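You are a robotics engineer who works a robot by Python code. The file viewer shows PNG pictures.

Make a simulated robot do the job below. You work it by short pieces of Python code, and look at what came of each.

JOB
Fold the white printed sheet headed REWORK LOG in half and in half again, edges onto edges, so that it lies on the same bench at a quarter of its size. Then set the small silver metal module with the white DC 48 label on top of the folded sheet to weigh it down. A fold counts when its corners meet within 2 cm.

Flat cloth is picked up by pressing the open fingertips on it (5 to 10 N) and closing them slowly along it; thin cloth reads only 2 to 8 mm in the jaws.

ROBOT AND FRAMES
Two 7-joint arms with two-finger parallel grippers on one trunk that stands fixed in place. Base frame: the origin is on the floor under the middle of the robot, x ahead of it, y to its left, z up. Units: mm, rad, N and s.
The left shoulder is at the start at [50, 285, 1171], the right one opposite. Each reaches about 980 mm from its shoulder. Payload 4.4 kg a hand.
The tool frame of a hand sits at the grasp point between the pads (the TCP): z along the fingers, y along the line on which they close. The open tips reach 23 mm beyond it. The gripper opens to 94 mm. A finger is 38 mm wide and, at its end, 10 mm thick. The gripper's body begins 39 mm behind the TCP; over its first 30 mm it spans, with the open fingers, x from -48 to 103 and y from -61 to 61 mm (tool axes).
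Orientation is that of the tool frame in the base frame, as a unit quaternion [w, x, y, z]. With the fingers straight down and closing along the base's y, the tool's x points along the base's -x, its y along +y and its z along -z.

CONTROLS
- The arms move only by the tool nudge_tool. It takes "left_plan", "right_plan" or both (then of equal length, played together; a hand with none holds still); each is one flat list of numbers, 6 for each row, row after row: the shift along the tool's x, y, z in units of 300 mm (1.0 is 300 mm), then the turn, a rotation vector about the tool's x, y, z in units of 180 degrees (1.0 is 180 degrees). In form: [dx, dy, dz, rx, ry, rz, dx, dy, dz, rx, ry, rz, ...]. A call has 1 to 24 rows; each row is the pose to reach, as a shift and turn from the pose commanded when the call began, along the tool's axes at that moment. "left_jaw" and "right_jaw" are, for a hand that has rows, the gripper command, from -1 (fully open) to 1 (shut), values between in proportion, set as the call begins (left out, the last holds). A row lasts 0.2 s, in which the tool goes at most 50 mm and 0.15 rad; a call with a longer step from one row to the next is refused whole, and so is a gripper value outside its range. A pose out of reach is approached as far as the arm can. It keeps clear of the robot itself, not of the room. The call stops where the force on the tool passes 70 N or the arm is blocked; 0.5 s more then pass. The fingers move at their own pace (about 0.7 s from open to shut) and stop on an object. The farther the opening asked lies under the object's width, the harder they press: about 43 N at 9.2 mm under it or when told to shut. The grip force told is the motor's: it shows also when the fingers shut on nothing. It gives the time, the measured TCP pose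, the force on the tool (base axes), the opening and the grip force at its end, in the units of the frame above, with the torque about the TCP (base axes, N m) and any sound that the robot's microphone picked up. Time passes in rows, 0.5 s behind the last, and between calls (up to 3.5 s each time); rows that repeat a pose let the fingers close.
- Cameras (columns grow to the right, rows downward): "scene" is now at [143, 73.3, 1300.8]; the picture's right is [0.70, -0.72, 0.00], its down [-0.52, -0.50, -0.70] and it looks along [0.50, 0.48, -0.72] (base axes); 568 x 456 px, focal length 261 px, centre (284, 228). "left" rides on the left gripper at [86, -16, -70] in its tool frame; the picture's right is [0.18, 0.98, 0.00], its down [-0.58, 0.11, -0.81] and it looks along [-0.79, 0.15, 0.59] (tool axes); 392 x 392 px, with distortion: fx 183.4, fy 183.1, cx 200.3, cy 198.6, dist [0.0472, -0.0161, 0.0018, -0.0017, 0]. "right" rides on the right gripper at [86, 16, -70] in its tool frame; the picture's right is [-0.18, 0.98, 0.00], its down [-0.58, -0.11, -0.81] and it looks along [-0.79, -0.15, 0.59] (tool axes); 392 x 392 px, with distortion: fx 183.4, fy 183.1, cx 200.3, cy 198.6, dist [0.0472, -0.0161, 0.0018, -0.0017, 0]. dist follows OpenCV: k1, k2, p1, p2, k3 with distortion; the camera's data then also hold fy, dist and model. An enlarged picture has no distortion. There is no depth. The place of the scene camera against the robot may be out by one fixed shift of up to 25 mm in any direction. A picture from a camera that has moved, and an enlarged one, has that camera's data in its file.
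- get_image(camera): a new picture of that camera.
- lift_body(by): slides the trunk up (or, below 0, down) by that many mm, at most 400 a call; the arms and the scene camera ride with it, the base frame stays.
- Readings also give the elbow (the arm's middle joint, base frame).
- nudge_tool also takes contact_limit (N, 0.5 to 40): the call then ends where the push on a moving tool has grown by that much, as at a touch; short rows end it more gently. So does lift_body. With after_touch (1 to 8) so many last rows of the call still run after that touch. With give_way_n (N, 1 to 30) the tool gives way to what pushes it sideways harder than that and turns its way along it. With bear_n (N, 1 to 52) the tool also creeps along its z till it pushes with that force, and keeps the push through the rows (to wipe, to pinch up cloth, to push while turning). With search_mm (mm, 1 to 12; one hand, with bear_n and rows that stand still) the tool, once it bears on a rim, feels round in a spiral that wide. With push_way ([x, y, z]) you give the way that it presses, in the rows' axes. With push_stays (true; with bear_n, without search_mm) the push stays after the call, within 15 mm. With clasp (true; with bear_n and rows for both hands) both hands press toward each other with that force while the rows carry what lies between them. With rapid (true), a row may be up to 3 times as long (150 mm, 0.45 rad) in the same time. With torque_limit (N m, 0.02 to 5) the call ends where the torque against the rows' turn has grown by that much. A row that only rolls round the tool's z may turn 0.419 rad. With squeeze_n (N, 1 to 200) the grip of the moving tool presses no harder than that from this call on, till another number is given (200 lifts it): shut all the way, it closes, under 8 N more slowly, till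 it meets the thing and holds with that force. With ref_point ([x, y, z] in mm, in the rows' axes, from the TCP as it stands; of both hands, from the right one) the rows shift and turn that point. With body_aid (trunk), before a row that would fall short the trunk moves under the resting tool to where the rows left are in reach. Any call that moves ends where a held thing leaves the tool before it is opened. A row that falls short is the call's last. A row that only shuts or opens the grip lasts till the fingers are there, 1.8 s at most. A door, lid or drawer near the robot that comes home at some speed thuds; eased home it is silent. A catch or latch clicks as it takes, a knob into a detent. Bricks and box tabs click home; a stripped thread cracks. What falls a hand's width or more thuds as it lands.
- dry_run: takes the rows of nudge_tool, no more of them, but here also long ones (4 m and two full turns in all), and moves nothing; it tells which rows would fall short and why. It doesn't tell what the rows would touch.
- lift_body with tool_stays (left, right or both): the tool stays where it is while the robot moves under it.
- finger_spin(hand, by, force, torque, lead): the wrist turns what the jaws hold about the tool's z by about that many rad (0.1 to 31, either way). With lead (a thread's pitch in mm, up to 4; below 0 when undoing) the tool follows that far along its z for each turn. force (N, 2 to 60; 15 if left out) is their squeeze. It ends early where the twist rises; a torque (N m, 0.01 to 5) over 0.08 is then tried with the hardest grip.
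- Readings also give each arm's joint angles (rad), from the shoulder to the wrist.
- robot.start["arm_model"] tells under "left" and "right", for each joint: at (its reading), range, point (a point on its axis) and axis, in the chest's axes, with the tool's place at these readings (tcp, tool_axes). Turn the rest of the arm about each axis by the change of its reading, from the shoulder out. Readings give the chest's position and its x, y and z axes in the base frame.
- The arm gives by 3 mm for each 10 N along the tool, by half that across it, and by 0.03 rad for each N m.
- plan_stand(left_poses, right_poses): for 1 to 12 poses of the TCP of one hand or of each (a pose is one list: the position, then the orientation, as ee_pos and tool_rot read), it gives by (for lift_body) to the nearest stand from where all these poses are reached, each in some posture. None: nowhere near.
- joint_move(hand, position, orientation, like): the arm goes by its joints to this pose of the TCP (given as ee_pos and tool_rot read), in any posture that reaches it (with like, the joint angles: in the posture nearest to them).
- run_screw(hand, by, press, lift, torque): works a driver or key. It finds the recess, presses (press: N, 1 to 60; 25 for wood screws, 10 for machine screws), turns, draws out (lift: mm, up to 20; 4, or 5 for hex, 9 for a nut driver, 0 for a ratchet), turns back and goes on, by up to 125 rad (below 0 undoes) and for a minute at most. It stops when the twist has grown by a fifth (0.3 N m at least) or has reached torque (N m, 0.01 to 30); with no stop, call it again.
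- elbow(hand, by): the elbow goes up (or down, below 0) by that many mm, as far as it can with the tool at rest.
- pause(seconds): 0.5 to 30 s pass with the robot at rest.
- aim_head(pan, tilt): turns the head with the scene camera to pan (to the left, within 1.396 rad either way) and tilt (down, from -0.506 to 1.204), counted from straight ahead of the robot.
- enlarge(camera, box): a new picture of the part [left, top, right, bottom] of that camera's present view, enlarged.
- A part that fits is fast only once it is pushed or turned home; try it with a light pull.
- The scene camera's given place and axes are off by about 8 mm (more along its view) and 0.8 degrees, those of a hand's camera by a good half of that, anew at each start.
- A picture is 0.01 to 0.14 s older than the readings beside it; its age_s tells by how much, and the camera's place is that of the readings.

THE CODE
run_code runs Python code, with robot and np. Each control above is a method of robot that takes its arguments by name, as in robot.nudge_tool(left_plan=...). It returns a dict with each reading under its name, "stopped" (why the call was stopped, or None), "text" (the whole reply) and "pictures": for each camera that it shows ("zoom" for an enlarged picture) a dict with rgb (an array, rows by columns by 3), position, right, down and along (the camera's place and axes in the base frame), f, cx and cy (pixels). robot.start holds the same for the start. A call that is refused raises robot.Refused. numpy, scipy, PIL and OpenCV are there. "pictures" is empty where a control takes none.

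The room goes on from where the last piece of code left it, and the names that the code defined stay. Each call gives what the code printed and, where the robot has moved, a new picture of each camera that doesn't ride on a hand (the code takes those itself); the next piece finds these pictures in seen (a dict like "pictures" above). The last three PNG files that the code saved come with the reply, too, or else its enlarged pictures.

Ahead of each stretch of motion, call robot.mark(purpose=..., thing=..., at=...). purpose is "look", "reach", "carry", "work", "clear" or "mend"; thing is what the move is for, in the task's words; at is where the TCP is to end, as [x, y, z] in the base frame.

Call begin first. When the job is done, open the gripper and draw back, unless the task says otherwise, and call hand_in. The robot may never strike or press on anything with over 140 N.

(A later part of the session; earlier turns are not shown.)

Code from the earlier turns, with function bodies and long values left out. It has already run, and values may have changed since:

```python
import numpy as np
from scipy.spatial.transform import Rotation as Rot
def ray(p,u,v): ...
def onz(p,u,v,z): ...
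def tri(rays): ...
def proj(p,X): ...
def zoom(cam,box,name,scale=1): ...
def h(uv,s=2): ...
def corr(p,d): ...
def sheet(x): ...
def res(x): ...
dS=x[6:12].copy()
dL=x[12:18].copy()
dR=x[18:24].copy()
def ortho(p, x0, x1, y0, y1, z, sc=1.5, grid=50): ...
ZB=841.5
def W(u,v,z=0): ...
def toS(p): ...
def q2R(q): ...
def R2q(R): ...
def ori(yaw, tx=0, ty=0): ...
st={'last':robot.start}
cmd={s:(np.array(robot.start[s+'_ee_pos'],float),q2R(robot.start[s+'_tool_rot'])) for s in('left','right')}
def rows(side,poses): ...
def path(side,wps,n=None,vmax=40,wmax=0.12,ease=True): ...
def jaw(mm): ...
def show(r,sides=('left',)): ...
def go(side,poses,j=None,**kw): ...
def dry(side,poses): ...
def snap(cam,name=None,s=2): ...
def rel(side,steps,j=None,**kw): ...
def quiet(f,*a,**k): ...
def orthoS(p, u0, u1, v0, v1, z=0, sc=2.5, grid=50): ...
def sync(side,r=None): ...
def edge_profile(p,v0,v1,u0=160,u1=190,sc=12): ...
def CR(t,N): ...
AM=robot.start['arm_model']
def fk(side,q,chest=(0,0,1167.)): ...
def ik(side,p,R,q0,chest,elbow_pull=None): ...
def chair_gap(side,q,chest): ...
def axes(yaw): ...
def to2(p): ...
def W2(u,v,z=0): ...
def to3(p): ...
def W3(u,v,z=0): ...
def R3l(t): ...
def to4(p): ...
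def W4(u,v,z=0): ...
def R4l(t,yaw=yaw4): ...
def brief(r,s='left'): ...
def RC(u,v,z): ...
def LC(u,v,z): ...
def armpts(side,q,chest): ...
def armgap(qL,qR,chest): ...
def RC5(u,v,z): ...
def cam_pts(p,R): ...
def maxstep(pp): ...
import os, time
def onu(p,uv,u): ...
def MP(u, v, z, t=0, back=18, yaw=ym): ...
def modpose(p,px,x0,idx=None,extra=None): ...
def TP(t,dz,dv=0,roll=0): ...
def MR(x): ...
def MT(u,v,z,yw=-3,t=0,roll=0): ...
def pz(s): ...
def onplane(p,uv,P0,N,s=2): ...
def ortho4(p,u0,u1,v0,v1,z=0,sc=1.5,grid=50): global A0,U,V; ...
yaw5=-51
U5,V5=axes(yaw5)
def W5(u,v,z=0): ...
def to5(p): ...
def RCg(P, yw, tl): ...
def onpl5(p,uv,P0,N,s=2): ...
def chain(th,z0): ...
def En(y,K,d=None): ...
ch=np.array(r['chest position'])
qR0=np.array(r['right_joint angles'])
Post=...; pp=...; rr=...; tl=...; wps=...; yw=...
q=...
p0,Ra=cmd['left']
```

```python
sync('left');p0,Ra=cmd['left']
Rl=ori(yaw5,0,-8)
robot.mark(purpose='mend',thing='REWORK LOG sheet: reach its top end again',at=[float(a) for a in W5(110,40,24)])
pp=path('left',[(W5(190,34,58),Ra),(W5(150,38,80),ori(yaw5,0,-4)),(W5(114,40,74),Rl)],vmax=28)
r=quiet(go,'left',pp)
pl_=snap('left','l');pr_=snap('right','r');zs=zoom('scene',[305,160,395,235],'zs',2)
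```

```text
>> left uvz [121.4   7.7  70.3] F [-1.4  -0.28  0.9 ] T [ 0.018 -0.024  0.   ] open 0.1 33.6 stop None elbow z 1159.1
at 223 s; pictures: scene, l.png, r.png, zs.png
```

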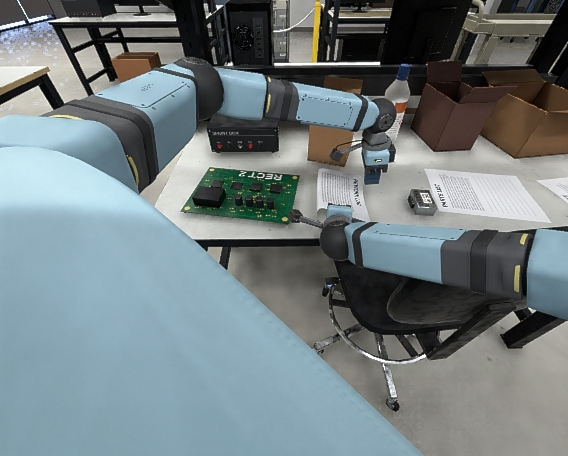

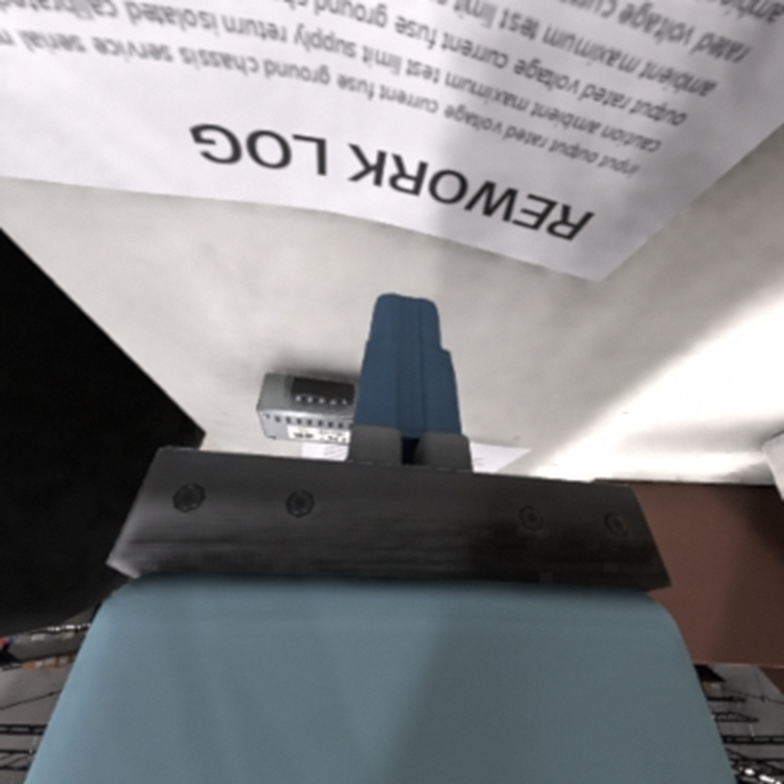

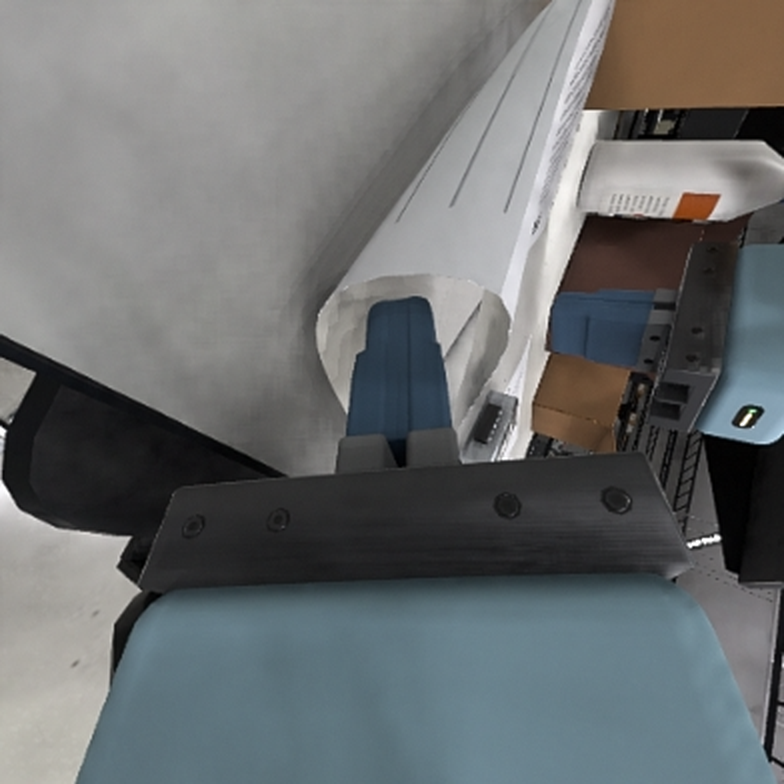

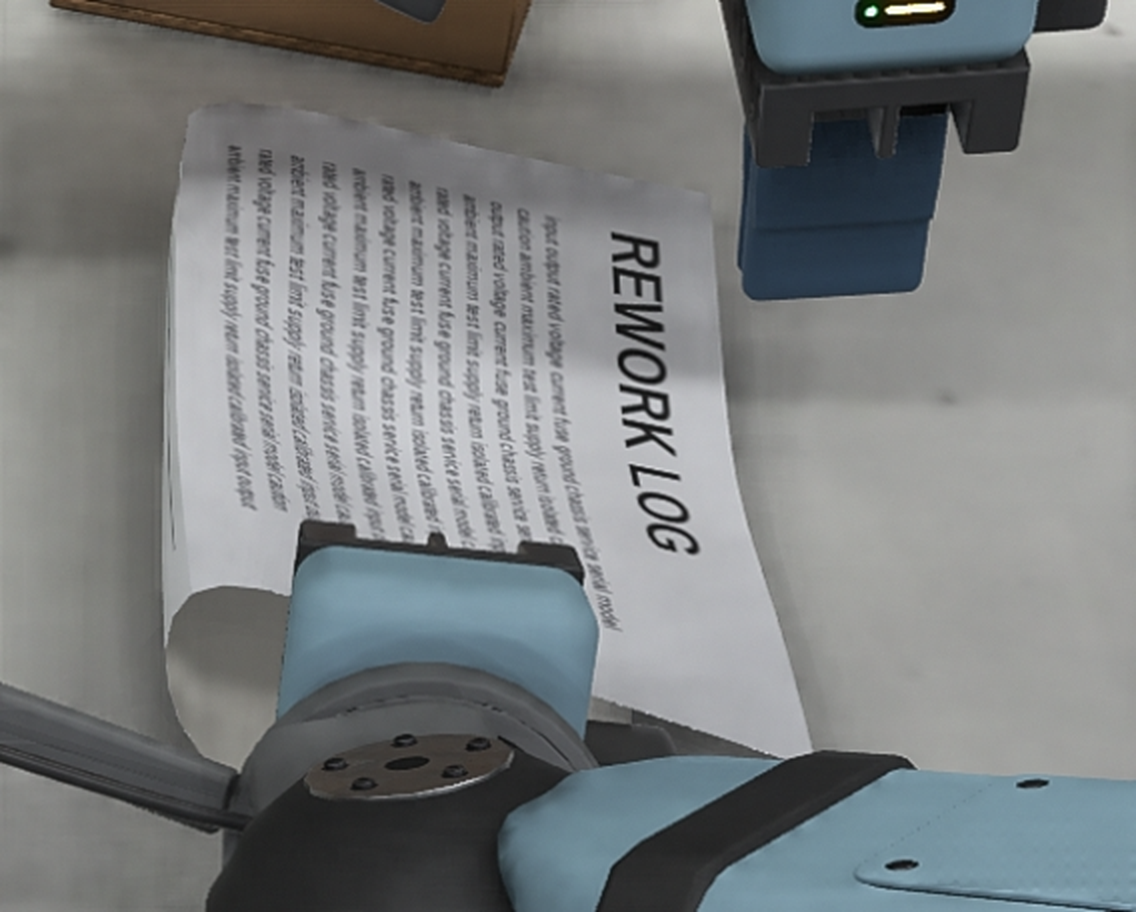

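```python
plc=corr(pl_,dL);zsc=corr(zs,dS);prc=corr(pr_,dR)
for nm,a_,b_ in[('far corner',(598,281),(709,193)),('G',(192,132),(698,553)),('R',(592,208),(612,233))]:
    X,e=tri([ray(plc,*h(a_)),ray(zsc,*h(b_))]);print(nm,to5(X).round(1),e)
for uv in[(0,176),(200,197),(320,210),(450,240),(598,281)]: print(uv,[to5(onz(plc,*h(uv),ZB+z_)).round()[:2] for z_ in(1,10,20)])
X,e=tri([ray(prc,*h((505,207))),ray(zsc,*h((173,549)))]);print('ruled line 1 front end',to5(X).round(1),e)
X,e=tri([ray(prc,*h((497,292))),ray(zsc,*h((190,597)))]);print('rim top',to5(X).round(1),e)
print('bottom rim',to5(onz(prc,*h((342,405)),ZB+1)).round(),to5(onz(zsc,*h((205,760)),ZB+5)).round(),'bottom corner',to5(onz(zsc,*h((632,712)),ZB+1)).round())
```

```text
far corner [108.9 110.7  24.5] [0.7, 0.7]
G [ 90.9 -23.1  19.3] [2.4, 2.4]
R [83.  89.7 25.8] [0.5, 0.5]
(0, 176) [array([ 128., -102.]), array([120., -93.]), array([112., -82.])]
(200, 197) [array([121., -35.]), array([114., -31.]), array([107., -26.])]
(320, 210) [array([117.,   8.]), array([111.,   9.]), array([103.,  10.])]
(450, 240) [array([120.,  59.]), array([113.,  56.]), array([105.,  54.])]
(598, 281) [array([127., 129.]), array([120., 122.]), array([112., 114.])]
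ruled line 1 front end [-24.2 -68.3  49.4] [1.4, 1.4]
rim top [-21.5 -90.5  55.8] [1.4, 1.4]
bottom rim [  35. -102.    1.] [-14. -83.   5.] bottom corner [ 79. -55.   1.]
at 223 s; pictures: none, as the robot has not moved
```

```python
Rl=ori(yaw5,0,-6)
r=quiet(go,'left',path('left',[(W5(104,14,55),Rl),(W5(103,8,30),Rl)],vmax=16))
r=quiet(go,'left',[(W5(103,8,z_),Rl) for z_ in(26,23,21)],contact_limit=5)
pl_=snap('left','l');pr_=snap('right','r');zs=zoom('scene',[305,160,395,235],'zs',2)
```

```text
>> left uvz [101.7 -20.4  28.5] F [-0.03 -0.64 -0.2 ] T [-0.022 -0.004  0.01 ] open 0.1 33.2 stop None elbow z 1148.5
>> left uvz [102.4 -19.7  24.3] F [-0.35  0.49  2.6 ] T [0.002 0.014 0.   ] open 0.1 33.5 stop stopped in row 3 (left hand): the force on the tool changed by as much as was asked; the commanded pose now lies on the row's line, as far along as the tool got elbow z 1145.9
at 227 s; pictures: scene, l.png, r.png, zs.png
```

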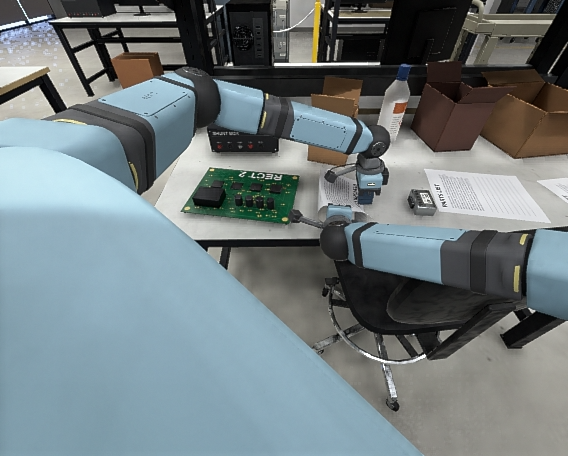

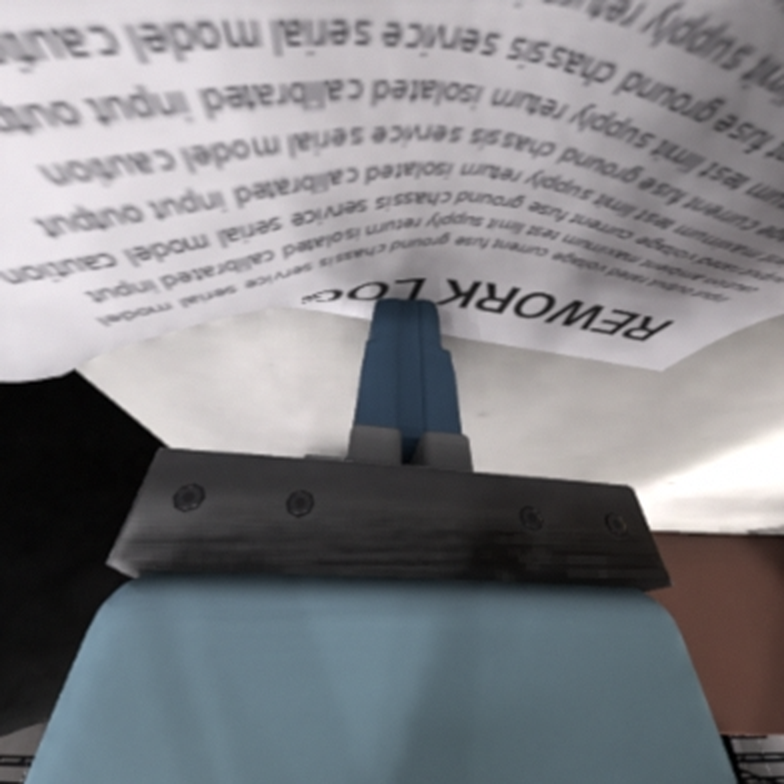

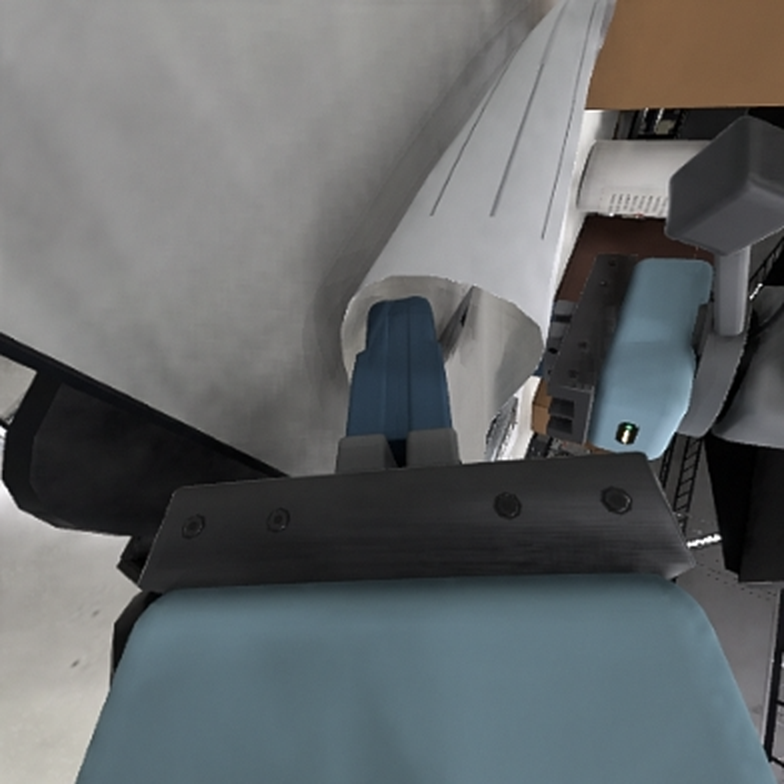

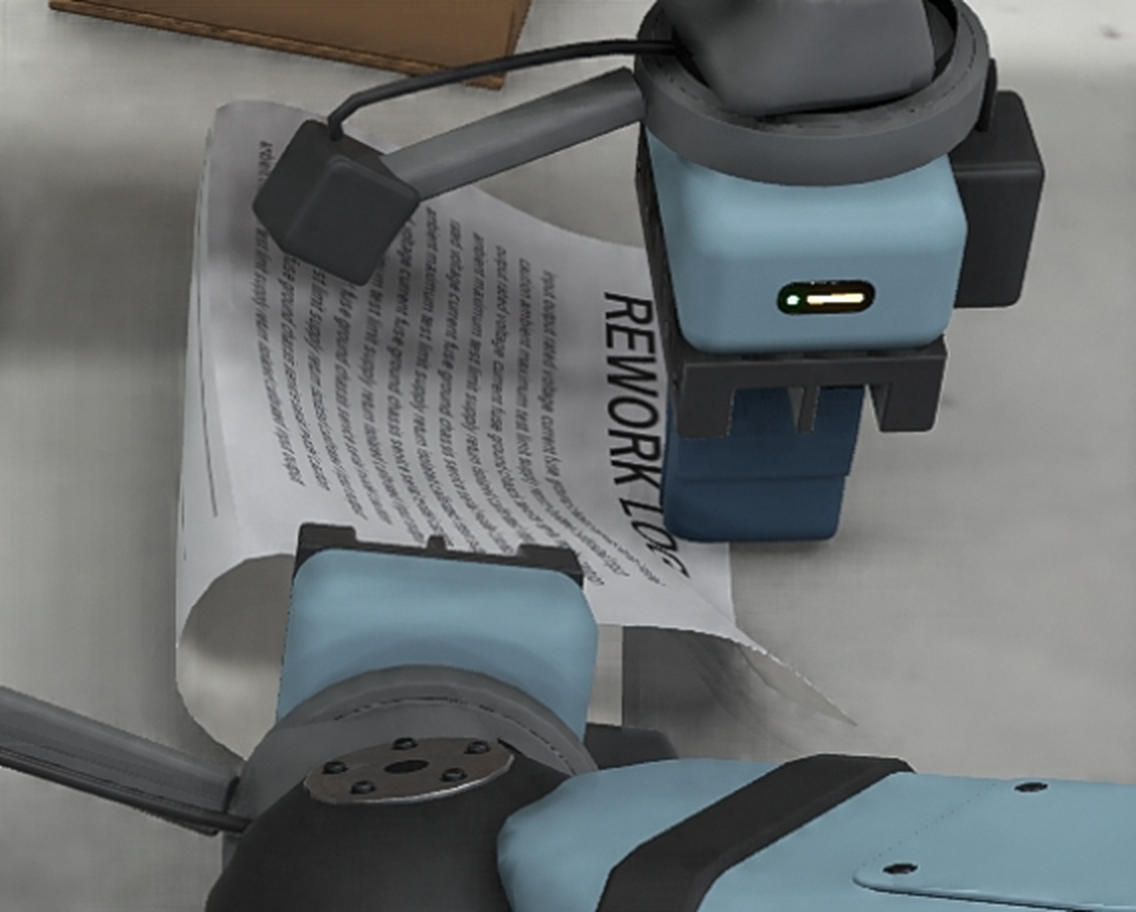

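```python
for tl in(62,60,58,56):
    Post=RCg(W5(20,-58,20),-55,tl);pp=path('right',[Post],n=3,ease=False)
    rr=dry('right',pp)
    if 'every row' in rr['text']: break
robot.mark(purpose='mend',thing='REWORK LOG sheet: finger into the loop',at=[float(a) for a in Post[0]])
r=quiet(go,'right',pp);print(tl,chair_gap('right',np.array(r['right_joint angles']),np.array(r['chest position'])))
sync('left');p0,Ra=cmd['left']
robot.mark(purpose='mend',thing='REWORK LOG sheet: pull it open',at=[float(a) for a in p0+90*U5])
r=quiet(go,'left',path('left',[(p0+90*U5-3*V5,Ra)],n=11),bear_n=5)
pl_=snap('left','l');pr_=snap('right','r');zs=zoom('scene',[285,150,445,250],'zs',2)
```

```text
every row is in reach
>> right uvz [ -2.6 -79.6  35.1] F [-0.66 -0.11  0.  ] T [ 0.029 -0.04  -0.01 ] open 0.0 33.3 stop None elbow z 1137.7
62 96.90979612158867
>> left uvz [189.9 -44.8  25.2] F [-0.57 -0.91  3.1 ] T [0.025 0.068 0.03 ] open 0.1 33.6 stop None elbow z 1131.8
at 230 s; pictures: scene, l.png, r.png, zs.png
```

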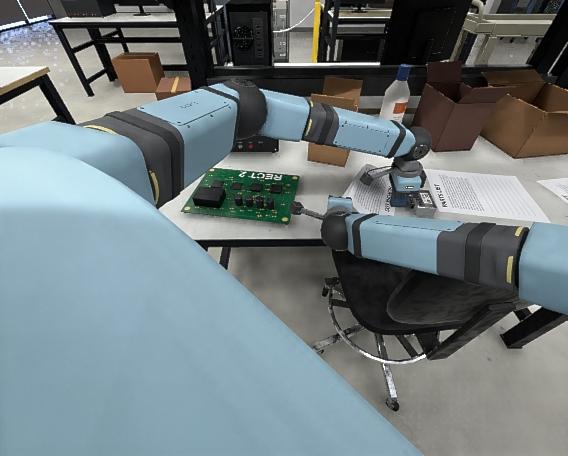

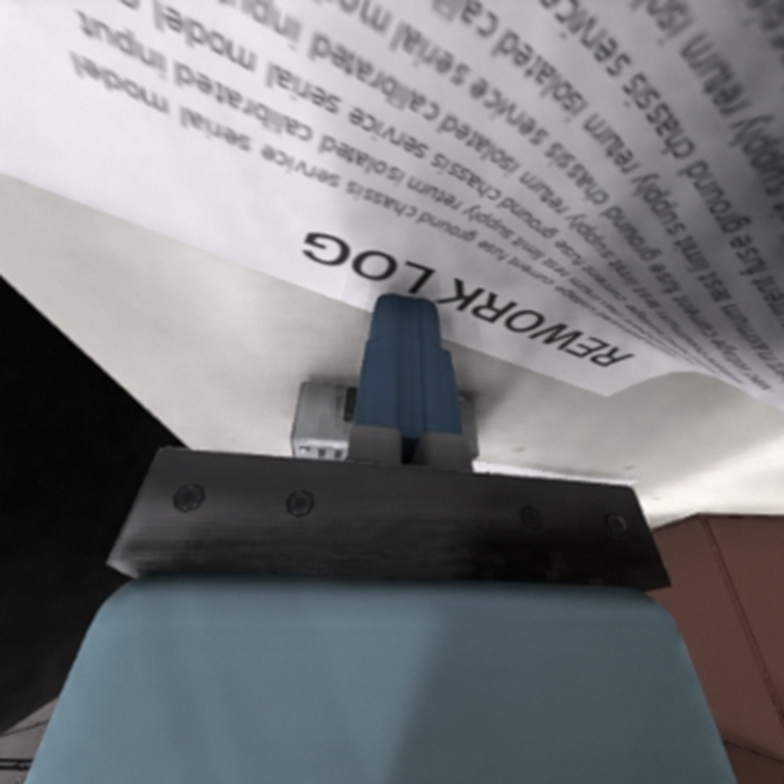

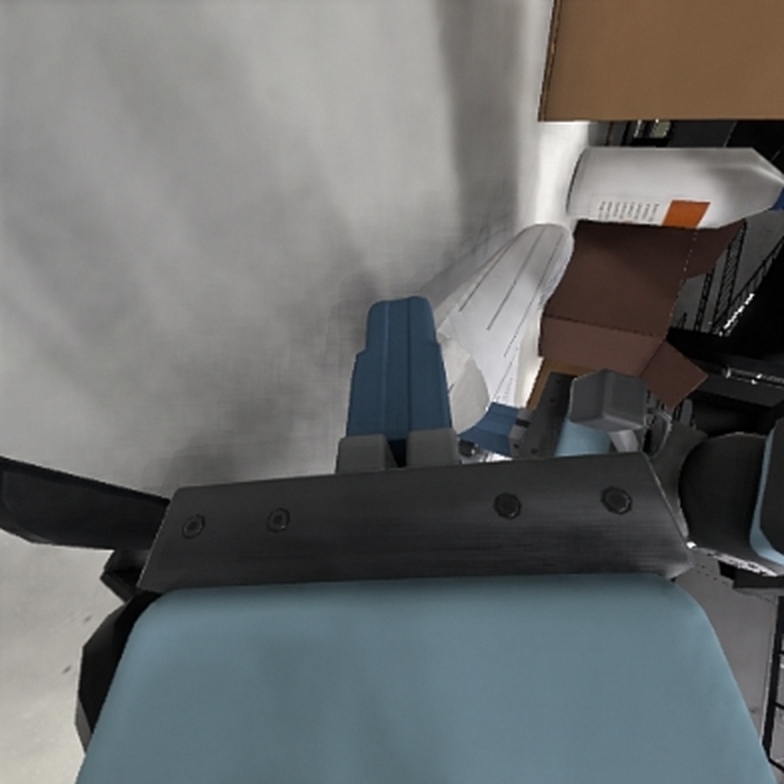

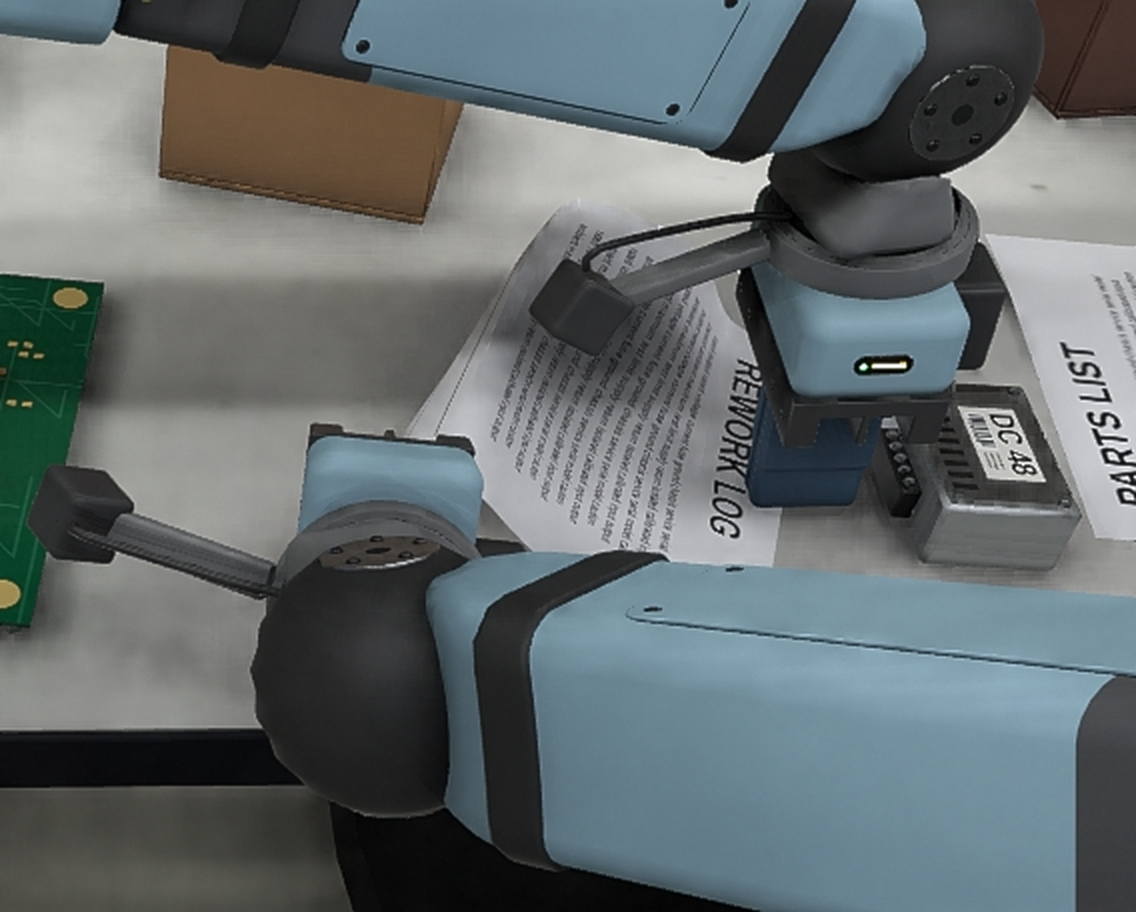

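```python
zr=zoom('right',[190,100,330,240],'zr',3);zs=zoom('scene',[335,160,425,225],'zs',2);zl=zoom('left',[250,130,392,230],'zl',2)
plc=corr(pl_,dL)
print(to5(onz(plc,*h((610,396)),ZB+1)).round(),to5(onz(plc,*h((0,174)),ZB+1)).round(),to5(cmd['left'][0]).round(1))
```

```text
[224. 103.   1.] [167. -89.   1.] [195.    5.9  25.2]
at 230 s; pictures: zr.png, zs.png, zl.png
```

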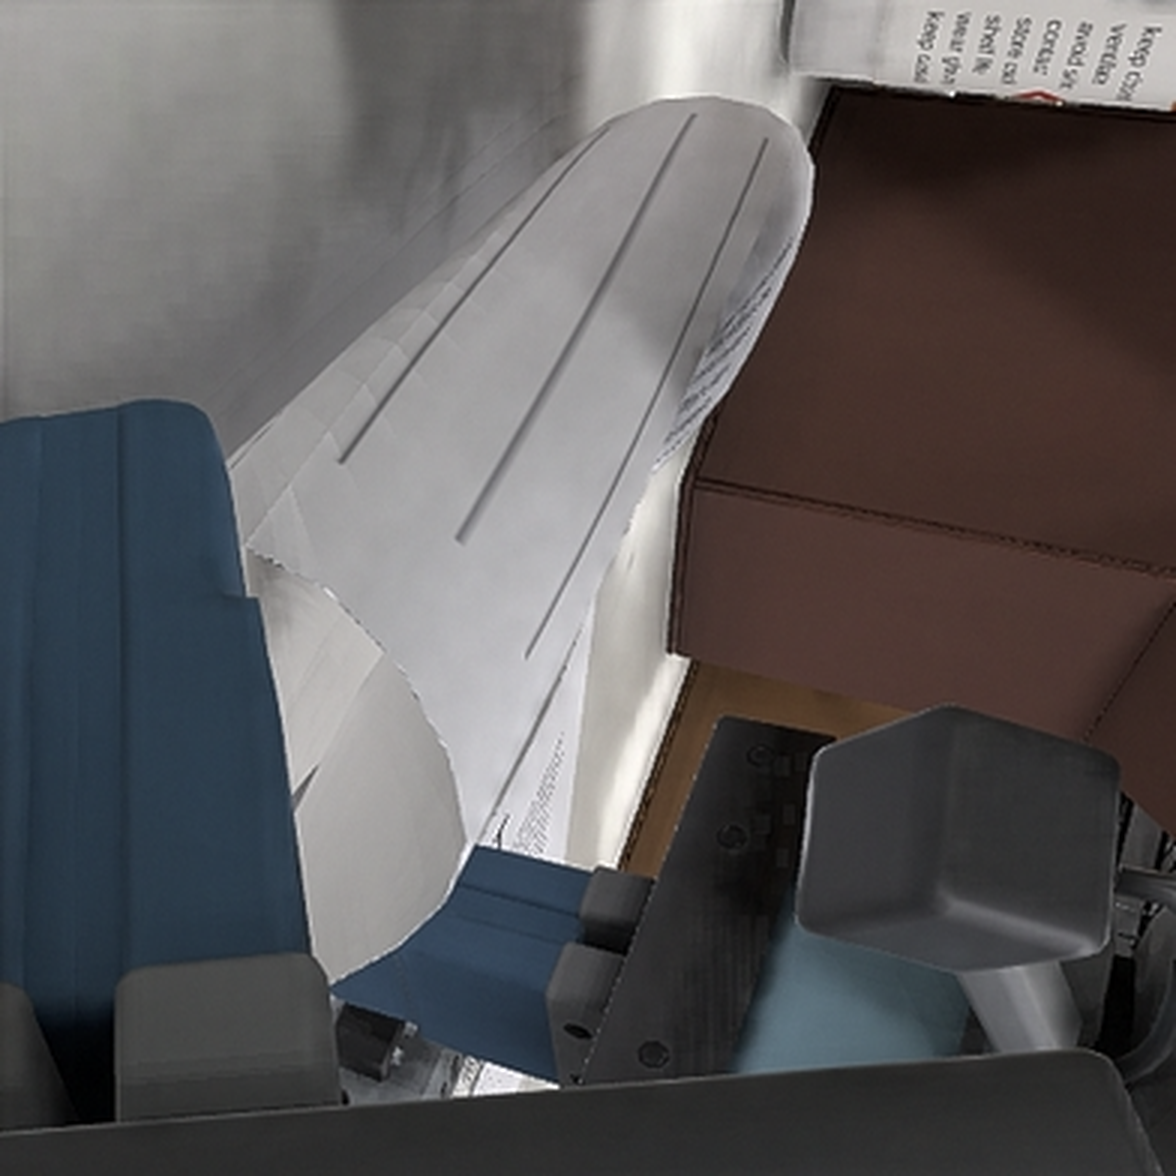

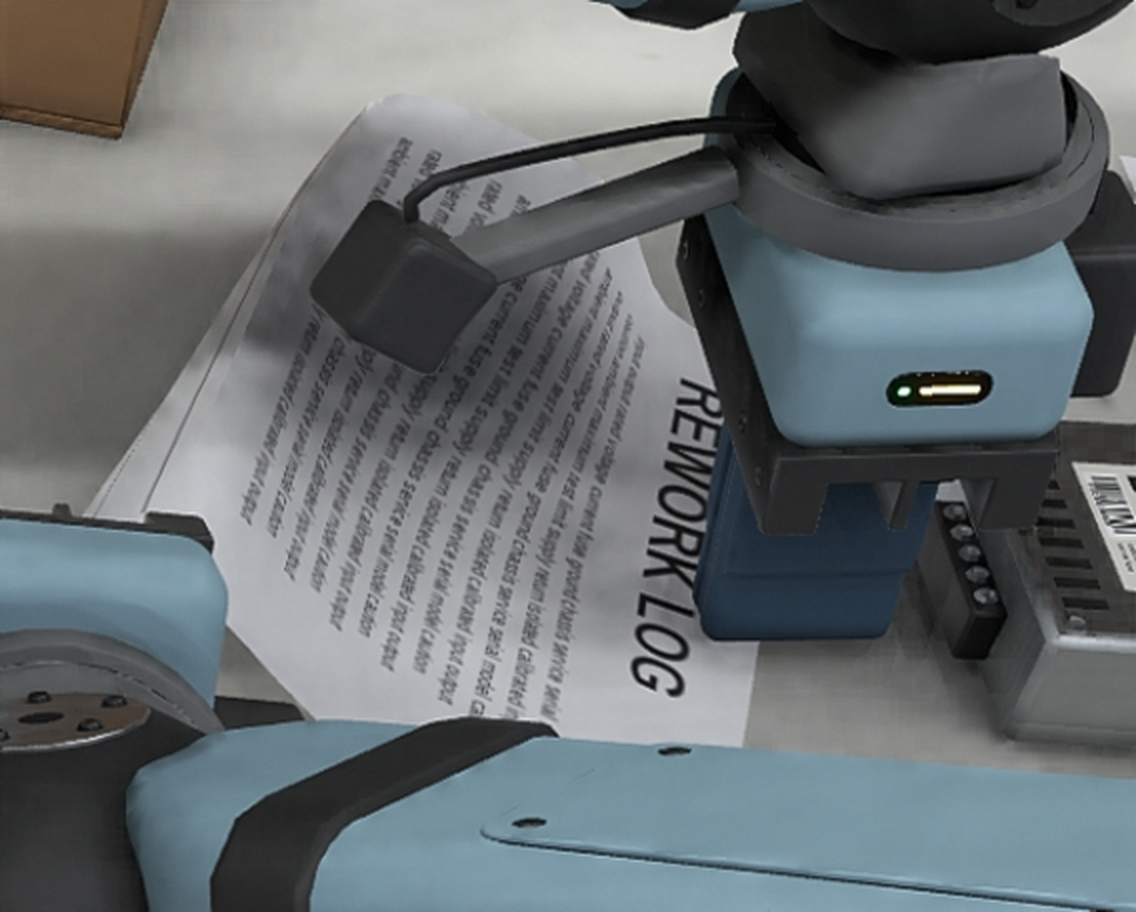

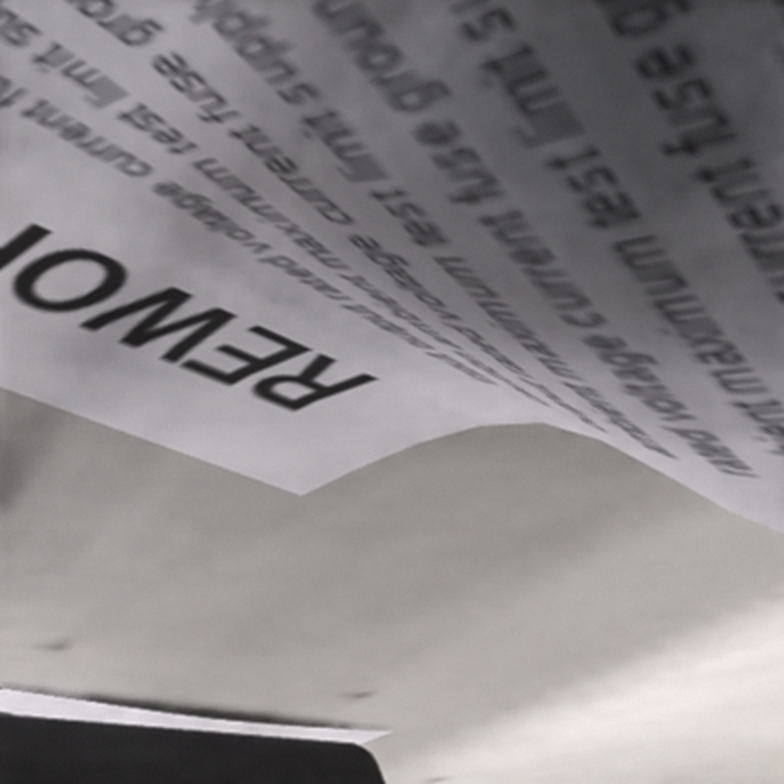

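```python
zrc=corr(zr,dR);zsc=corr(zs,dS)
X,e=tri([ray(zrc,*h((527,657),3)),ray(zsc,*h((147,510)))]);print('ruled 1 front end',to5(X).round(1),e)
r=st['last'];ch=np.array(r['chest position']);qL0=np.array(r['left_joint angles']);qR0=np.array(r['right_joint angles'])
for (u_,v_,z_) in[(50,-105,50),(80,-85,50),(100,-110,30),(80,-85,150),(80,-85,250)]:
  for yw in(-55,-67,-77):
    o_=[]
    for tl in(55,65,80):
        p,R=W5(u_,v_,z_),ori(yw,-tl);q=ik('right',p,R,qR0,ch);q=ik('right',p,R,q,ch);f_=fk('right',q,ch)
        o_.append((tl,round(np.linalg.norm(f_[1]-p)),round(np.degrees((Rot.from_matrix(f_[2])*R.inv()).magnitude())),round(chair_gap('right',q,ch))))
    print((u_,v_,z_),yw,o_)
print(AM['right']['range'])
```

```text
ruled 1 front end [ 49.9 -33.6  53.5] [2.3, 2.3]
(50, -105, 50) -55 [(55, 0, 0, 97), (65, 0, 0, 97), (80, 11, 11, 109)]
(50, -105, 50) -67 [(55, 0, 0, 110), (65, 0, 0, 102), (80, 12, 8, 111)]
(50, -105, 50) -77 [(55, 0, 0, 118), (65, 0, 0, 114), (80, 15, 6, 113)]
(80, -85, 50) -55 [(55, 0, 0, 78), (65, 0, 0, 76), (80, 10, 11, 89)]
(80, -85, 50) -67 [(55, 0, 0, 90), (65, 0, 0, 81), (80, 10, 7, 91)]
(80, -85, 50) -77 [(55, 0, 0, 99), (65, 0, 0, 94), (80, 11, 5, 94)]
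(100, -110, 30) -55 [(55, 0, 0, 56), (65, 1, 1, 66), (80, 10, 13, 77)]
(100, -110, 30) -67 [(55, 0, 0, 70), (65, 0, 0, 67), (80, 8, 7, 81)]
(100, -110, 30) -77 [(55, 0, 0, 81), (65, 0, 0, 77), (80, 6, 3, 85)]
(80, -85, 150) -55 [(55, 0, 0, 147), (65, 0, 0, 128), (80, 4, 5, 137)]
(80, -85, 150) -67 [(55, 0, 0, 155), (65, 0, 0, 141), (80, 0, 0, 138)]
(80, -85, 150) -77 [(55, 0, 0, 161), (65, 0, 0, 151), (80, 0, 0, 140)]
(80, -85, 250) -55 [(55, 0, 0, 227), (65, 0, 0, 209), (80, 0, 0, 187)]
(80, -85, 250) -67 [(55, 0, 0, 232), (65, 0, 0, 218), (80, 0, 0, 190)]
(80, -85, 250) -77 [(55, 0, 0, 235), (65, 0, 0, 224), (80, 0, 0, 200)]
[[-1.15192, 2.96706], [-0.40143, 2.56563], [-2.56563, 2.56563], [0.03491, 2.51327], [-2.86234, 2.86234], [-2.00713, 2.00713], [-3.00197, 3.00197]]
at 230 s; pictures: none, as the robot has not moved
```

```python
class Sheet:
    def __init__(s,K,nx=9,ny=5,Lx=.277,Ly=.211,M=.005,ks=150,mu=.3,damp=6,alt=False):
        s.nx,s.ny,s.Lx,s.Ly,s.mu,s.ks,s.damp=nx,ny,Lx,Ly,mu,ks,damp
        s.X0=np.array([[(i/(nx-1)-.5)*Lx,(j/(ny-1)-.5)*Ly,0] for i in range(nx) for j in range(ny)]);n=len(s.X0);s.m=M/n
        T=[]
        for i in range(nx-1):
            for j in range(ny-1):
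                a,b,c,d=i*ny+j,(i+1)*ny+j,(i+1)*ny+j+1,i*ny+j+1
                T+=[(a,b,d),(b,c,d)] if alt and (i+j)%2 else [(a,b,c),(a,c,d)]
        s.T=np.array(T);E={}
        for t in T:
            for k in range(3): E.setdefault(tuple(sorted((t[k],t[(k+1)%3]))),[]).append(t[(k+2)%3])
        s.E=np.array(list(E));s.D=np.zeros((len(E),n));s.D[np.arange(len(E)),s.E[:,0]]=-1;s.D[np.arange(len(E)),s.E[:,1]]=1
        s.L=np.linalg.norm(s.D@s.X0,axis=1);Q=np.zeros((n,n))
        cot=lambda a,b:a@b/np.linalg.norm(np.cross(a,b))
        for (a,b),o in E.items():
            if len(o)<2: continue
            x=s.X0;e0=x[b]-x[a];e1,e2,e3,e4=x[o[0]]-x[a],x[o[1]]-x[a],x[o[0]]-x[b],x[o[1]]-x[b]
            c1,c2,c3,c4=cot(e0,e1),cot(e0,e2),cot(-e0,e3),cot(-e0,e4);k=np.array([c3+c4,c1+c2,-c1-c3,-c2-c4]);A=(np.linalg.norm(np.cross(e0,e1))+np.linalg.norm(np.cross(e0,e2)))/2
            ix=[a,b,*o];Q[np.ix_(ix,ix)]+=np.outer(k,k)/A
        Xb=s.X0.copy();m_=Xb[:,0]>1e-6;Xb[m_,2]=Xb[m_,0];Xb[m_,0]=0
        s.Q=Q*(K*1e-3*M*9.81)/(.5*np.sum(Xb*(Q@Xb)))
        s.x=s.X0.copy();s.v=0*s.x
    def w(s,a,b):
        fi=np.clip((a/1e3/s.Lx+.5)*(s.nx-1),0,s.nx-1-1e-6);fj=np.clip((b/1e3/s.Ly+.5)*(s.ny-1),0,s.ny-1-1e-6);i,j=int(fi),int(fj);p,q=fi-i,fj-j;w=np.zeros(len(s.x))
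        w[[i*s.ny+j,(i+1)*s.ny+j,(i+1)*s.ny+j+1,i*s.ny+j+1]]=[(1-p)*(1-q),p*(1-q),p*q,(1-p)*q];return w
    def run(s,T,Wp=None,tg=None,dt=4e-4,ext=None):
        for k in range(int(T/dt)):
            d=s.D@s.x;l=np.sqrt((d*d).sum(1));d/=l[:,None];dv=((s.D@s.v)*d).sum(1)
            F=-s.D.T@(d*(s.ks*(l-s.L)+.01*dv)[:,None])-s.Q@(s.x+.004*s.v)
            if Wp is not None:
                if k%5==0: G=tg(k*dt/T)/1e3
                F+=Wp.T@(60*(G-Wp@s.x)-.01*(Wp@s.v))
            if ext is not None: F+=ext(s,k*dt/T)
            v=s.v*(1-s.damp*dt)+F*(dt/s.m);v[:,2]-=9.81*dt
            jn=np.maximum(0,-s.x[:,2]/dt-v[:,2]);v[:,2]+=jn;vt=np.sqrt(v[:,0]**2+v[:,1]**2)+1e-12;v[:,:2]*=np.maximum(0,1-s.mu*jn/vt)[:,None]
            s.v=v;s.x=s.x+v*dt
    def setprof(s,ang,x0=0):
        a=np.radians(ang);xs=np.r_[0,np.cumsum(np.cos(a))]*s.Lx/8;zs_=np.r_[0,np.cumsum(np.sin(a))]*s.Lx/8
        s.x=s.X0.copy();s.x[:,0]=np.repeat(xs-xs[-1]+x0/1e3,s.ny);s.x[:,2]=np.repeat(zs_-zs_.min(),s.ny);s.v*=0
    def prof(s,j=2): return [tuple(int(round(c)) for c in p[[0,2]]*1e3) for p in s.x.reshape(s.nx,s.ny,3)[:,j]]
t0=time.time()
for K in(14,18,22,26,30):
    S_=Sheet(K);S_.setprof([180,180,140,65,-5,-25,-30,-28]);S_.run(2);print(K,S_.prof())
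print(time.time()-t0)
```

```text
14 [(-47, 0), (-82, 0), (-117, 0), (-151, 0), (-117, 0), (-82, 0), (-47, 0), (-13, 0), (22, 0)]
18 [(-47, 0), (-82, 0), (-116, 0), (-148, 13), (-123, 37), (-89, 30), (-59, 14), (-26, 3), (8, 0)]
22 [(-48, 0), (-82, 0), (-116, 0), (-145, 19), (-124, 45), (-90, 40), (-60, 25), (-29, 10), (3, 0)]
26 [(-48, 0), (-82, 0), (-116, 0), (-144, 20), (-127, 49), (-94, 46), (-63, 31), (-34, 14), (-4, 0)]
30 [(-49, 0), (-83, 0), (-116, 0), (-143, 21), (-128, 50), (-95, 50), (-65, 35), (-36, 17), (-7, 0)]
3.58146595954895
at 230 s; pictures: none, as the robot has not moved
```

```python
def tear(K):
    S_=Sheet(K);S_.setprof([180,180,140,65,-5,-25,-30,-28]);S_.run(2);return S_
for K in(33,36,39,42): print(K,tear(K).prof())
def grip(S_,pts):
    Wp=np.array([S_.w(*p) for p in pts]);return Wp,Wp@S_.x*1e3
sm=lambda t:t*t*(3-2*t)
for K in(28,34):
    S_=tear(K);Wp,P0=grip(S_,[(120,-10),(120,10)]);P1=P0.copy();P1[:,2]=0
    S_.run(.5,Wp,lambda t:P0+(P1-P0)*t);print(K,'pinned',S_.prof());xs=S_.x.copy()
    S_.run(2,Wp,lambda t:P1+[90*sm(t),0,0]);print(' pull',S_.prof())
    # pinned, front edge lifted at n0.7
    S_.x=xs.copy();S_.v*=0;W2,P2=grip(S_,[(120,-10),(120,10),(22,-95)])
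    S_.run(1.5,W2,lambda t:P2+np.array([[0,0,0],[0,0,0],[12,10,50]])*sm(t));S_.run(1,W2,lambda t:P2+np.array([[0,0,0],[0,0,0],[12,10,50]]));print(' pin+lift',S_.prof(0),S_.prof(4))
    for H in(60,110,160):
        S_=tear(K);W2,P2=grip(S_,[(35,-102),(65,-102),(50,-88)]);c=P2.mean(0);P3=c+np.array([[-15,-4,2],[15,-4,2],[0,8,-5]])
        S_.run(.4,W2,lambda t:P2+(P3-P2)*t);S_.run(1.5,W2,lambda t:P3+[0,0,H*sm(t)]);S_.run(1,W2,lambda t:P3+[0,0,H]);print(' grip lift',H,S_.prof(0),S_.prof(4))
```

```text
33 [(-49, 0), (-83, 0), (-117, 0), (-143, 20), (-130, 51), (-96, 52), (-66, 37), (-38, 18), (-9, 0)]
36 [(-49, 0), (-83, 0), (-117, 0), (-143, 21), (-130, 51), (-96, 53), (-65, 39), (-38, 19), (-10, 0)]
39 [(-50, 0), (-83, 0), (-117, 1), (-143, 22), (-130, 52), (-96, 55), (-65, 40), (-37, 21), (-10, 0)]
42 [(-50, 0), (-84, 0), (-117, 2), (-142, 24), (-128, 54), (-94, 57), (-63, 42), (-35, 22), (-8, 2)]
28 pinned [(-48, 0), (-82, 0), (-116, 0), (-145, 19), (-126, 46), (-94, 37), (-67, 17), (-37, 0), (-4, 0)]
 pull [(-48, 0), (-82, 3), (-98, 33), (-70, 52), (-38, 42), (-10, 23), (20, 8), (53, 0), (86, 0)]
 pin+lift [(-61, 7), (-93, 20), (-112, 47), (-109, 78), (-84, 96), (-55, 77), (-30, 53), (-4, 31), (25, 13)] [(-31, 0), (-66, 0), (-100, 0), (-134, 0), (-155, 26), (-124, 31), (-93, 16), (-63, 0), (-30, 0)]
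 grip lift 60 [(-96, 3), (-126, 14), (-144, 41), (-135, 73), (-107, 93), (-73, 100), (-38, 100), (-7, 86), (23, 69)] [(-18, 0), (-50, 0), (-82, 0), (-114, 4), (-101, 35), (-67, 36), (-33, 26), (-2, 14), (30, 0)]
 grip lift 110 [(-83, 25), (-108, 45), (-120, 74), (-116, 104), (-99, 131), (-72, 151), (-38, 151), (-7, 136), (22, 118)] [(-15, 0), (-47, 0), (-79, 0), (-111, 8), (-105, 38), (-75, 53), (-40, 54), (-7, 47), (25, 34)]
 grip lift 160 [(-91, 83), (-106, 104), (-112, 130), (-108, 156), (-95, 181), (-73, 202), (-38, 201), (-5, 191), (26, 179)] [(-5, 0), (-34, 0), (-64, 3), (-86, 19), (-87, 45), (-69, 68), (-39, 82), (-5, 85), (30, 79)]
34 pinned [(-49, 0), (-83, 0), (-117, 0), (-145, 18), (-129, 46), (-96, 39), (-69, 18), (-41, 1), (-7, 0)]
 pull [(-49, 0), (-82, 4), (-98, 34), (-72, 55), (-40, 46), (-11, 28), (17, 10), (50, 0), (83, 0)]
 pin+lift [(-65, 10), (-96, 23), (-116, 49), (-114, 80), (-89, 98), (-60, 79), (-35, 55), (-9, 32), (20, 14)] [(-29, 0), (-63, 0), (-97, 0), (-131, 0), (-155, 23), (-125, 32), (-94, 18), (-65, 0), (-31, 0)]
 grip lift 60 [(-98, 5), (-127, 16), (-144, 43), (-136, 75), (-109, 96), (-76, 106), (-41, 106), (-10, 93), (21, 78)] [(-16, 0), (-48, 0), (-80, 0), (-112, 3), (-107, 35), (-73, 42), (-39, 36), (-7, 24), (25, 11)]
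 grip lift 110 [(-87, 32), (-111, 52), (-122, 80), (-119, 110), (-102, 137), (-76, 157), (-41, 157), (-9, 145), (22, 130)] [(-11, 0), (-43, 0), (-74, 0), (-105, 9), (-105, 39), (-78, 58), (-44, 63), (-10, 59), (23, 50)]
 grip lift 160 [(-96, 91), (-110, 112), (-116, 137), (-112, 163), (-99, 187), (-76, 208), (-42, 207), (-8, 201), (26, 192)] [(-5, 0), (-34, 0), (-62, 5), (-82, 22), (-85, 47), (-69, 71), (-41, 87), (-7, 93), (27, 91)]
at 230 s; pictures: none, as the robot has not moved
```

```python
def tear(K,**kw):
    S_=Sheet(K,**kw);S_.setprof([180,180,140,65,-5,-25,-30,-28]);S_.run(1.5);return S_
for K,mu in((34,.25),(42,.25)):
    S0_=tear(K,mu=mu);xs=S0_.x.copy();S_=S0_;print(K,mu,S_.prof())
    for H,dx in((60,0),(100,-20),(140,-60),(170,-100)):
        S_.x=xs.copy();S_.v*=0;Wp,P0=grip(S_,[(138,0)])
        S_.run(1.5,Wp,lambda t:P0+np.array([dx*t*t,0,H*t]));a=S_.prof();S_.run(2);print(' end lift',H,a,'->',S_.prof()[::2])
    for mu2 in(.15,.2,.25):
        S_.mu=mu2;S_.x=xs.copy();S_.v*=0;Wp,P0=grip(S_,[(120,-10),(120,10)]);P1=P0.copy();P1[:,2]=0
        S_.run(.5,Wp,lambda t:P0+(P1-P0)*t)
        S_.run(2,Wp,lambda t:P1+[90*t,0,0]);a=S_.prof();S_.run(2,Wp,lambda t:P1+[90+90*t,0,0]);print(' pull',mu2,a,'->',S_.prof())
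    S_.mu=mu
    for H in(200,260):
        S_.x=xs.copy();S_.v*=0;W2,P2=grip(S_,[(35,-102),(65,-102),(50,-88)]);c=P2.mean(0);P3=c+np.array([[-15,-4,2],[15,-4,2],[0,8,-5]])
        S_.run(.4,W2,lambda t:P2+(P3-P2)*t);S_.run(2,W2,lambda t:P3+[0,0,H*sm(t)]);S_.run(1,W2,lambda t:P3+[0,0,H]);print(' grip lift',H,S_.prof(0),S_.prof(4))
```

```text
34 0.25 [(-50, 0), (-83, 0), (-117, 0), (-143, 20), (-130, 51), (-96, 52), (-66, 38), (-37, 19), (-9, 0)]
 end lift 60 [(-50, 0), (-83, 0), (-117, 0), (-146, 16), (-141, 49), (-111, 64), (-77, 65), (-43, 63), (-9, 60)] -> [(-50, 0), (-117, 0), (-154, 41), (-90, 44), (-34, 5)]
 end lift 100 [(-50, 0), (-83, 0), (-117, 0), (-147, 13), (-151, 47), (-126, 71), (-95, 83), (-62, 92), (-29, 100)] -> [(-52, 0), (-119, 0), (-186, 0), (-253, 0), (-320, 0)]
 end lift 140 [(-48, 0), (-81, 0), (-114, 0), (-146, 11), (-159, 42), (-146, 73), (-122, 98), (-96, 119), (-69, 140)] -> [(-48, 0), (-114, 0), (-180, 0), (-246, 0), (-312, 0)]
 end lift 170 [(-38, 0), (-70, 0), (-102, 0), (-132, 13), (-149, 41), (-149, 75), (-138, 108), (-124, 139), (-109, 170)] -> [(-31, 0), (-93, 0), (-154, 0), (-216, 0), (-277, 0)]
 pull 0.15 [(-50, 0), (-83, 4), (-99, 33), (-73, 54), (-40, 46), (-11, 28), (18, 10), (50, 0), (84, 0)] -> [(-98, 0), (-64, 0), (-30, 0), (4, 0), (38, 0), (72, 0), (106, 0), (140, 0), (174, 0)]
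 pull 0.2 [(-50, 0), (-83, 4), (-99, 33), (-73, 54), (-40, 46), (-11, 28), (18, 10), (50, 0), (84, 0)] -> [(-99, 0), (-65, 0), (-30, 0), (4, 0), (38, 0), (72, 0), (106, 0), (140, 0), (174, 0)]
 pull 0.25 [(-50, 0), (-83, 4), (-99, 33), (-73, 54), (-40, 46), (-11, 28), (18, 10), (50, 0), (84, 0)] -> [(-99, 0), (-65, 0), (-31, 0), (4, 0), (38, 0), (72, 0), (106, 0), (140, 0), (174, 0)]
 grip lift 200 [(-122, 142), (-126, 163), (-124, 185), (-117, 208), (-103, 230), (-80, 248), (-46, 248), (-11, 246), (23, 244)] [(-38, 0), (-57, 11), (-70, 27), (-76, 47), (-74, 69), (-63, 92), (-40, 110), (-9, 121), (26, 126)]
 grip lift 260 [(-150, 204), (-141, 226), (-130, 247), (-119, 269), (-104, 290), (-80, 308), (-46, 308), (-11, 308), (23, 307)] [(-119, 40), (-110, 62), (-100, 84), (-91, 106), (-79, 127), (-63, 148), (-39, 166), (-8, 177), (27, 182)]
42 0.25 [(-51, 0), (-84, 0), (-117, 1), (-143, 22), (-130, 53), (-96, 57), (-65, 43), (-37, 23), (-10, 2)]
 end lift 60 [(-51, 0), (-84, 0), (-117, 0), (-145, 18), (-142, 51), (-112, 68), (-78, 70), (-44, 66), (-10, 63)] -> [(-53, 0), (-120, 0), (-186, 0), (-253, 0), (-319, 0)]
 end lift 100 [(-51, 0), (-84, 0), (-117, 0), (-147, 15), (-151, 48), (-128, 73), (-96, 87), (-63, 95), (-30, 103)] -> [(-53, 0), (-120, 0), (-186, 0), (-253, 0), (-319, 0)]
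 end lift 140 [(-45, 0), (-78, 0), (-110, 0), (-141, 11), (-155, 41), (-146, 73), (-124, 99), (-97, 122), (-70, 143)] -> [(-44, 0), (-107, 0), (-171, 0), (-235, 0), (-298, 0)]
 end lift 170 [(-33, 0), (-63, 0), (-94, 1), (-122, 13), (-140, 41), (-143, 74), (-135, 108), (-123, 141), (-110, 173)] -> [(-23, 0), (-80, 0), (-137, 0), (-194, 0), (-251, 0)]
 pull 0.15 [(-51, 0), (-83, 6), (-98, 36), (-72, 57), (-39, 50), (-11, 31), (18, 12), (50, 0), (84, 0)] -> [(-101, 0), (-66, 0), (-32, 0), (2, 0), (37, 0), (71, 0), (105, 0), (140, 0), (174, 0)]
 pull 0.2 [(-51, 0), (-83, 6), (-98, 36), (-72, 57), (-39, 50), (-11, 31), (18, 12), (50, 0), (84, 0)] -> [(-101, 0), (-67, 0), (-32, 0), (2, 0), (37, 0), (71, 0), (105, 0), (140, 0), (174, 0)]
 pull 0.25 [(-51, 0), (-83, 6), (-98, 35), (-72, 57), (-39, 50), (-11, 31), (18, 13), (50, 0), (84, 0)] -> [(-101, 0), (-67, 0), (-32, 0), (2, 0), (36, 0), (71, 0), (105, 0), (140, 0), (174, 0)]
 grip lift 200 [(-136, 151), (-137, 172), (-133, 193), (-124, 215), (-108, 236), (-83, 254), (-49, 254), (-14, 255), (21, 255)] [(-55, 0), (-69, 14), (-78, 31), (-81, 51), (-77, 73), (-64, 94), (-41, 113), (-10, 124), (24, 130)]
 grip lift 260 [(-162, 212), (-150, 234), (-139, 255), (-125, 276), (-108, 296), (-83, 314), (-49, 314), (-14, 315), (21, 316)] [(-128, 47), (-118, 68), (-107, 90), (-95, 111), (-82, 132), (-65, 152), (-40, 170), (-9, 181), (25, 187)]
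at 230 s; pictures: none, as the robot has not moved
```

```python
e0=np.array([224,103.]);e1=np.array([167,-89.]);tv=(e0-e1)/np.linalg.norm(e0-e1);nv=np.array([-tv[1],tv[0]])
for uv in[(382,652),(340,715),(318,765),(296,805),(292,775),(335,605)]:
    q=to5(onz(zrc,*h(uv,3),ZB+1));print(uv,q.round(),'s',((q[:2]-e0)@nv).round(),'t',((q[:2]-e0)@tv).round())
z2_=zoom('right',[215,160,255,210],'zr',2)
```

```text
(382, 652) [160.  40.   1.] s 43.0 t -79.0
(340, 715) [155.  20.   1.] s 43.0 t -99.0
(318, 765) [157.  10.   1.] s 38.0 t -108.0
(296, 805) [156.   1.   1.] s 36.0 t -118.0
(292, 775) [147.   1.   1.] s 45.0 t -120.0
(335, 605) [129.  24.   1.] s 69.0 t -103.0
at 230 s; pictures: zr.png
```

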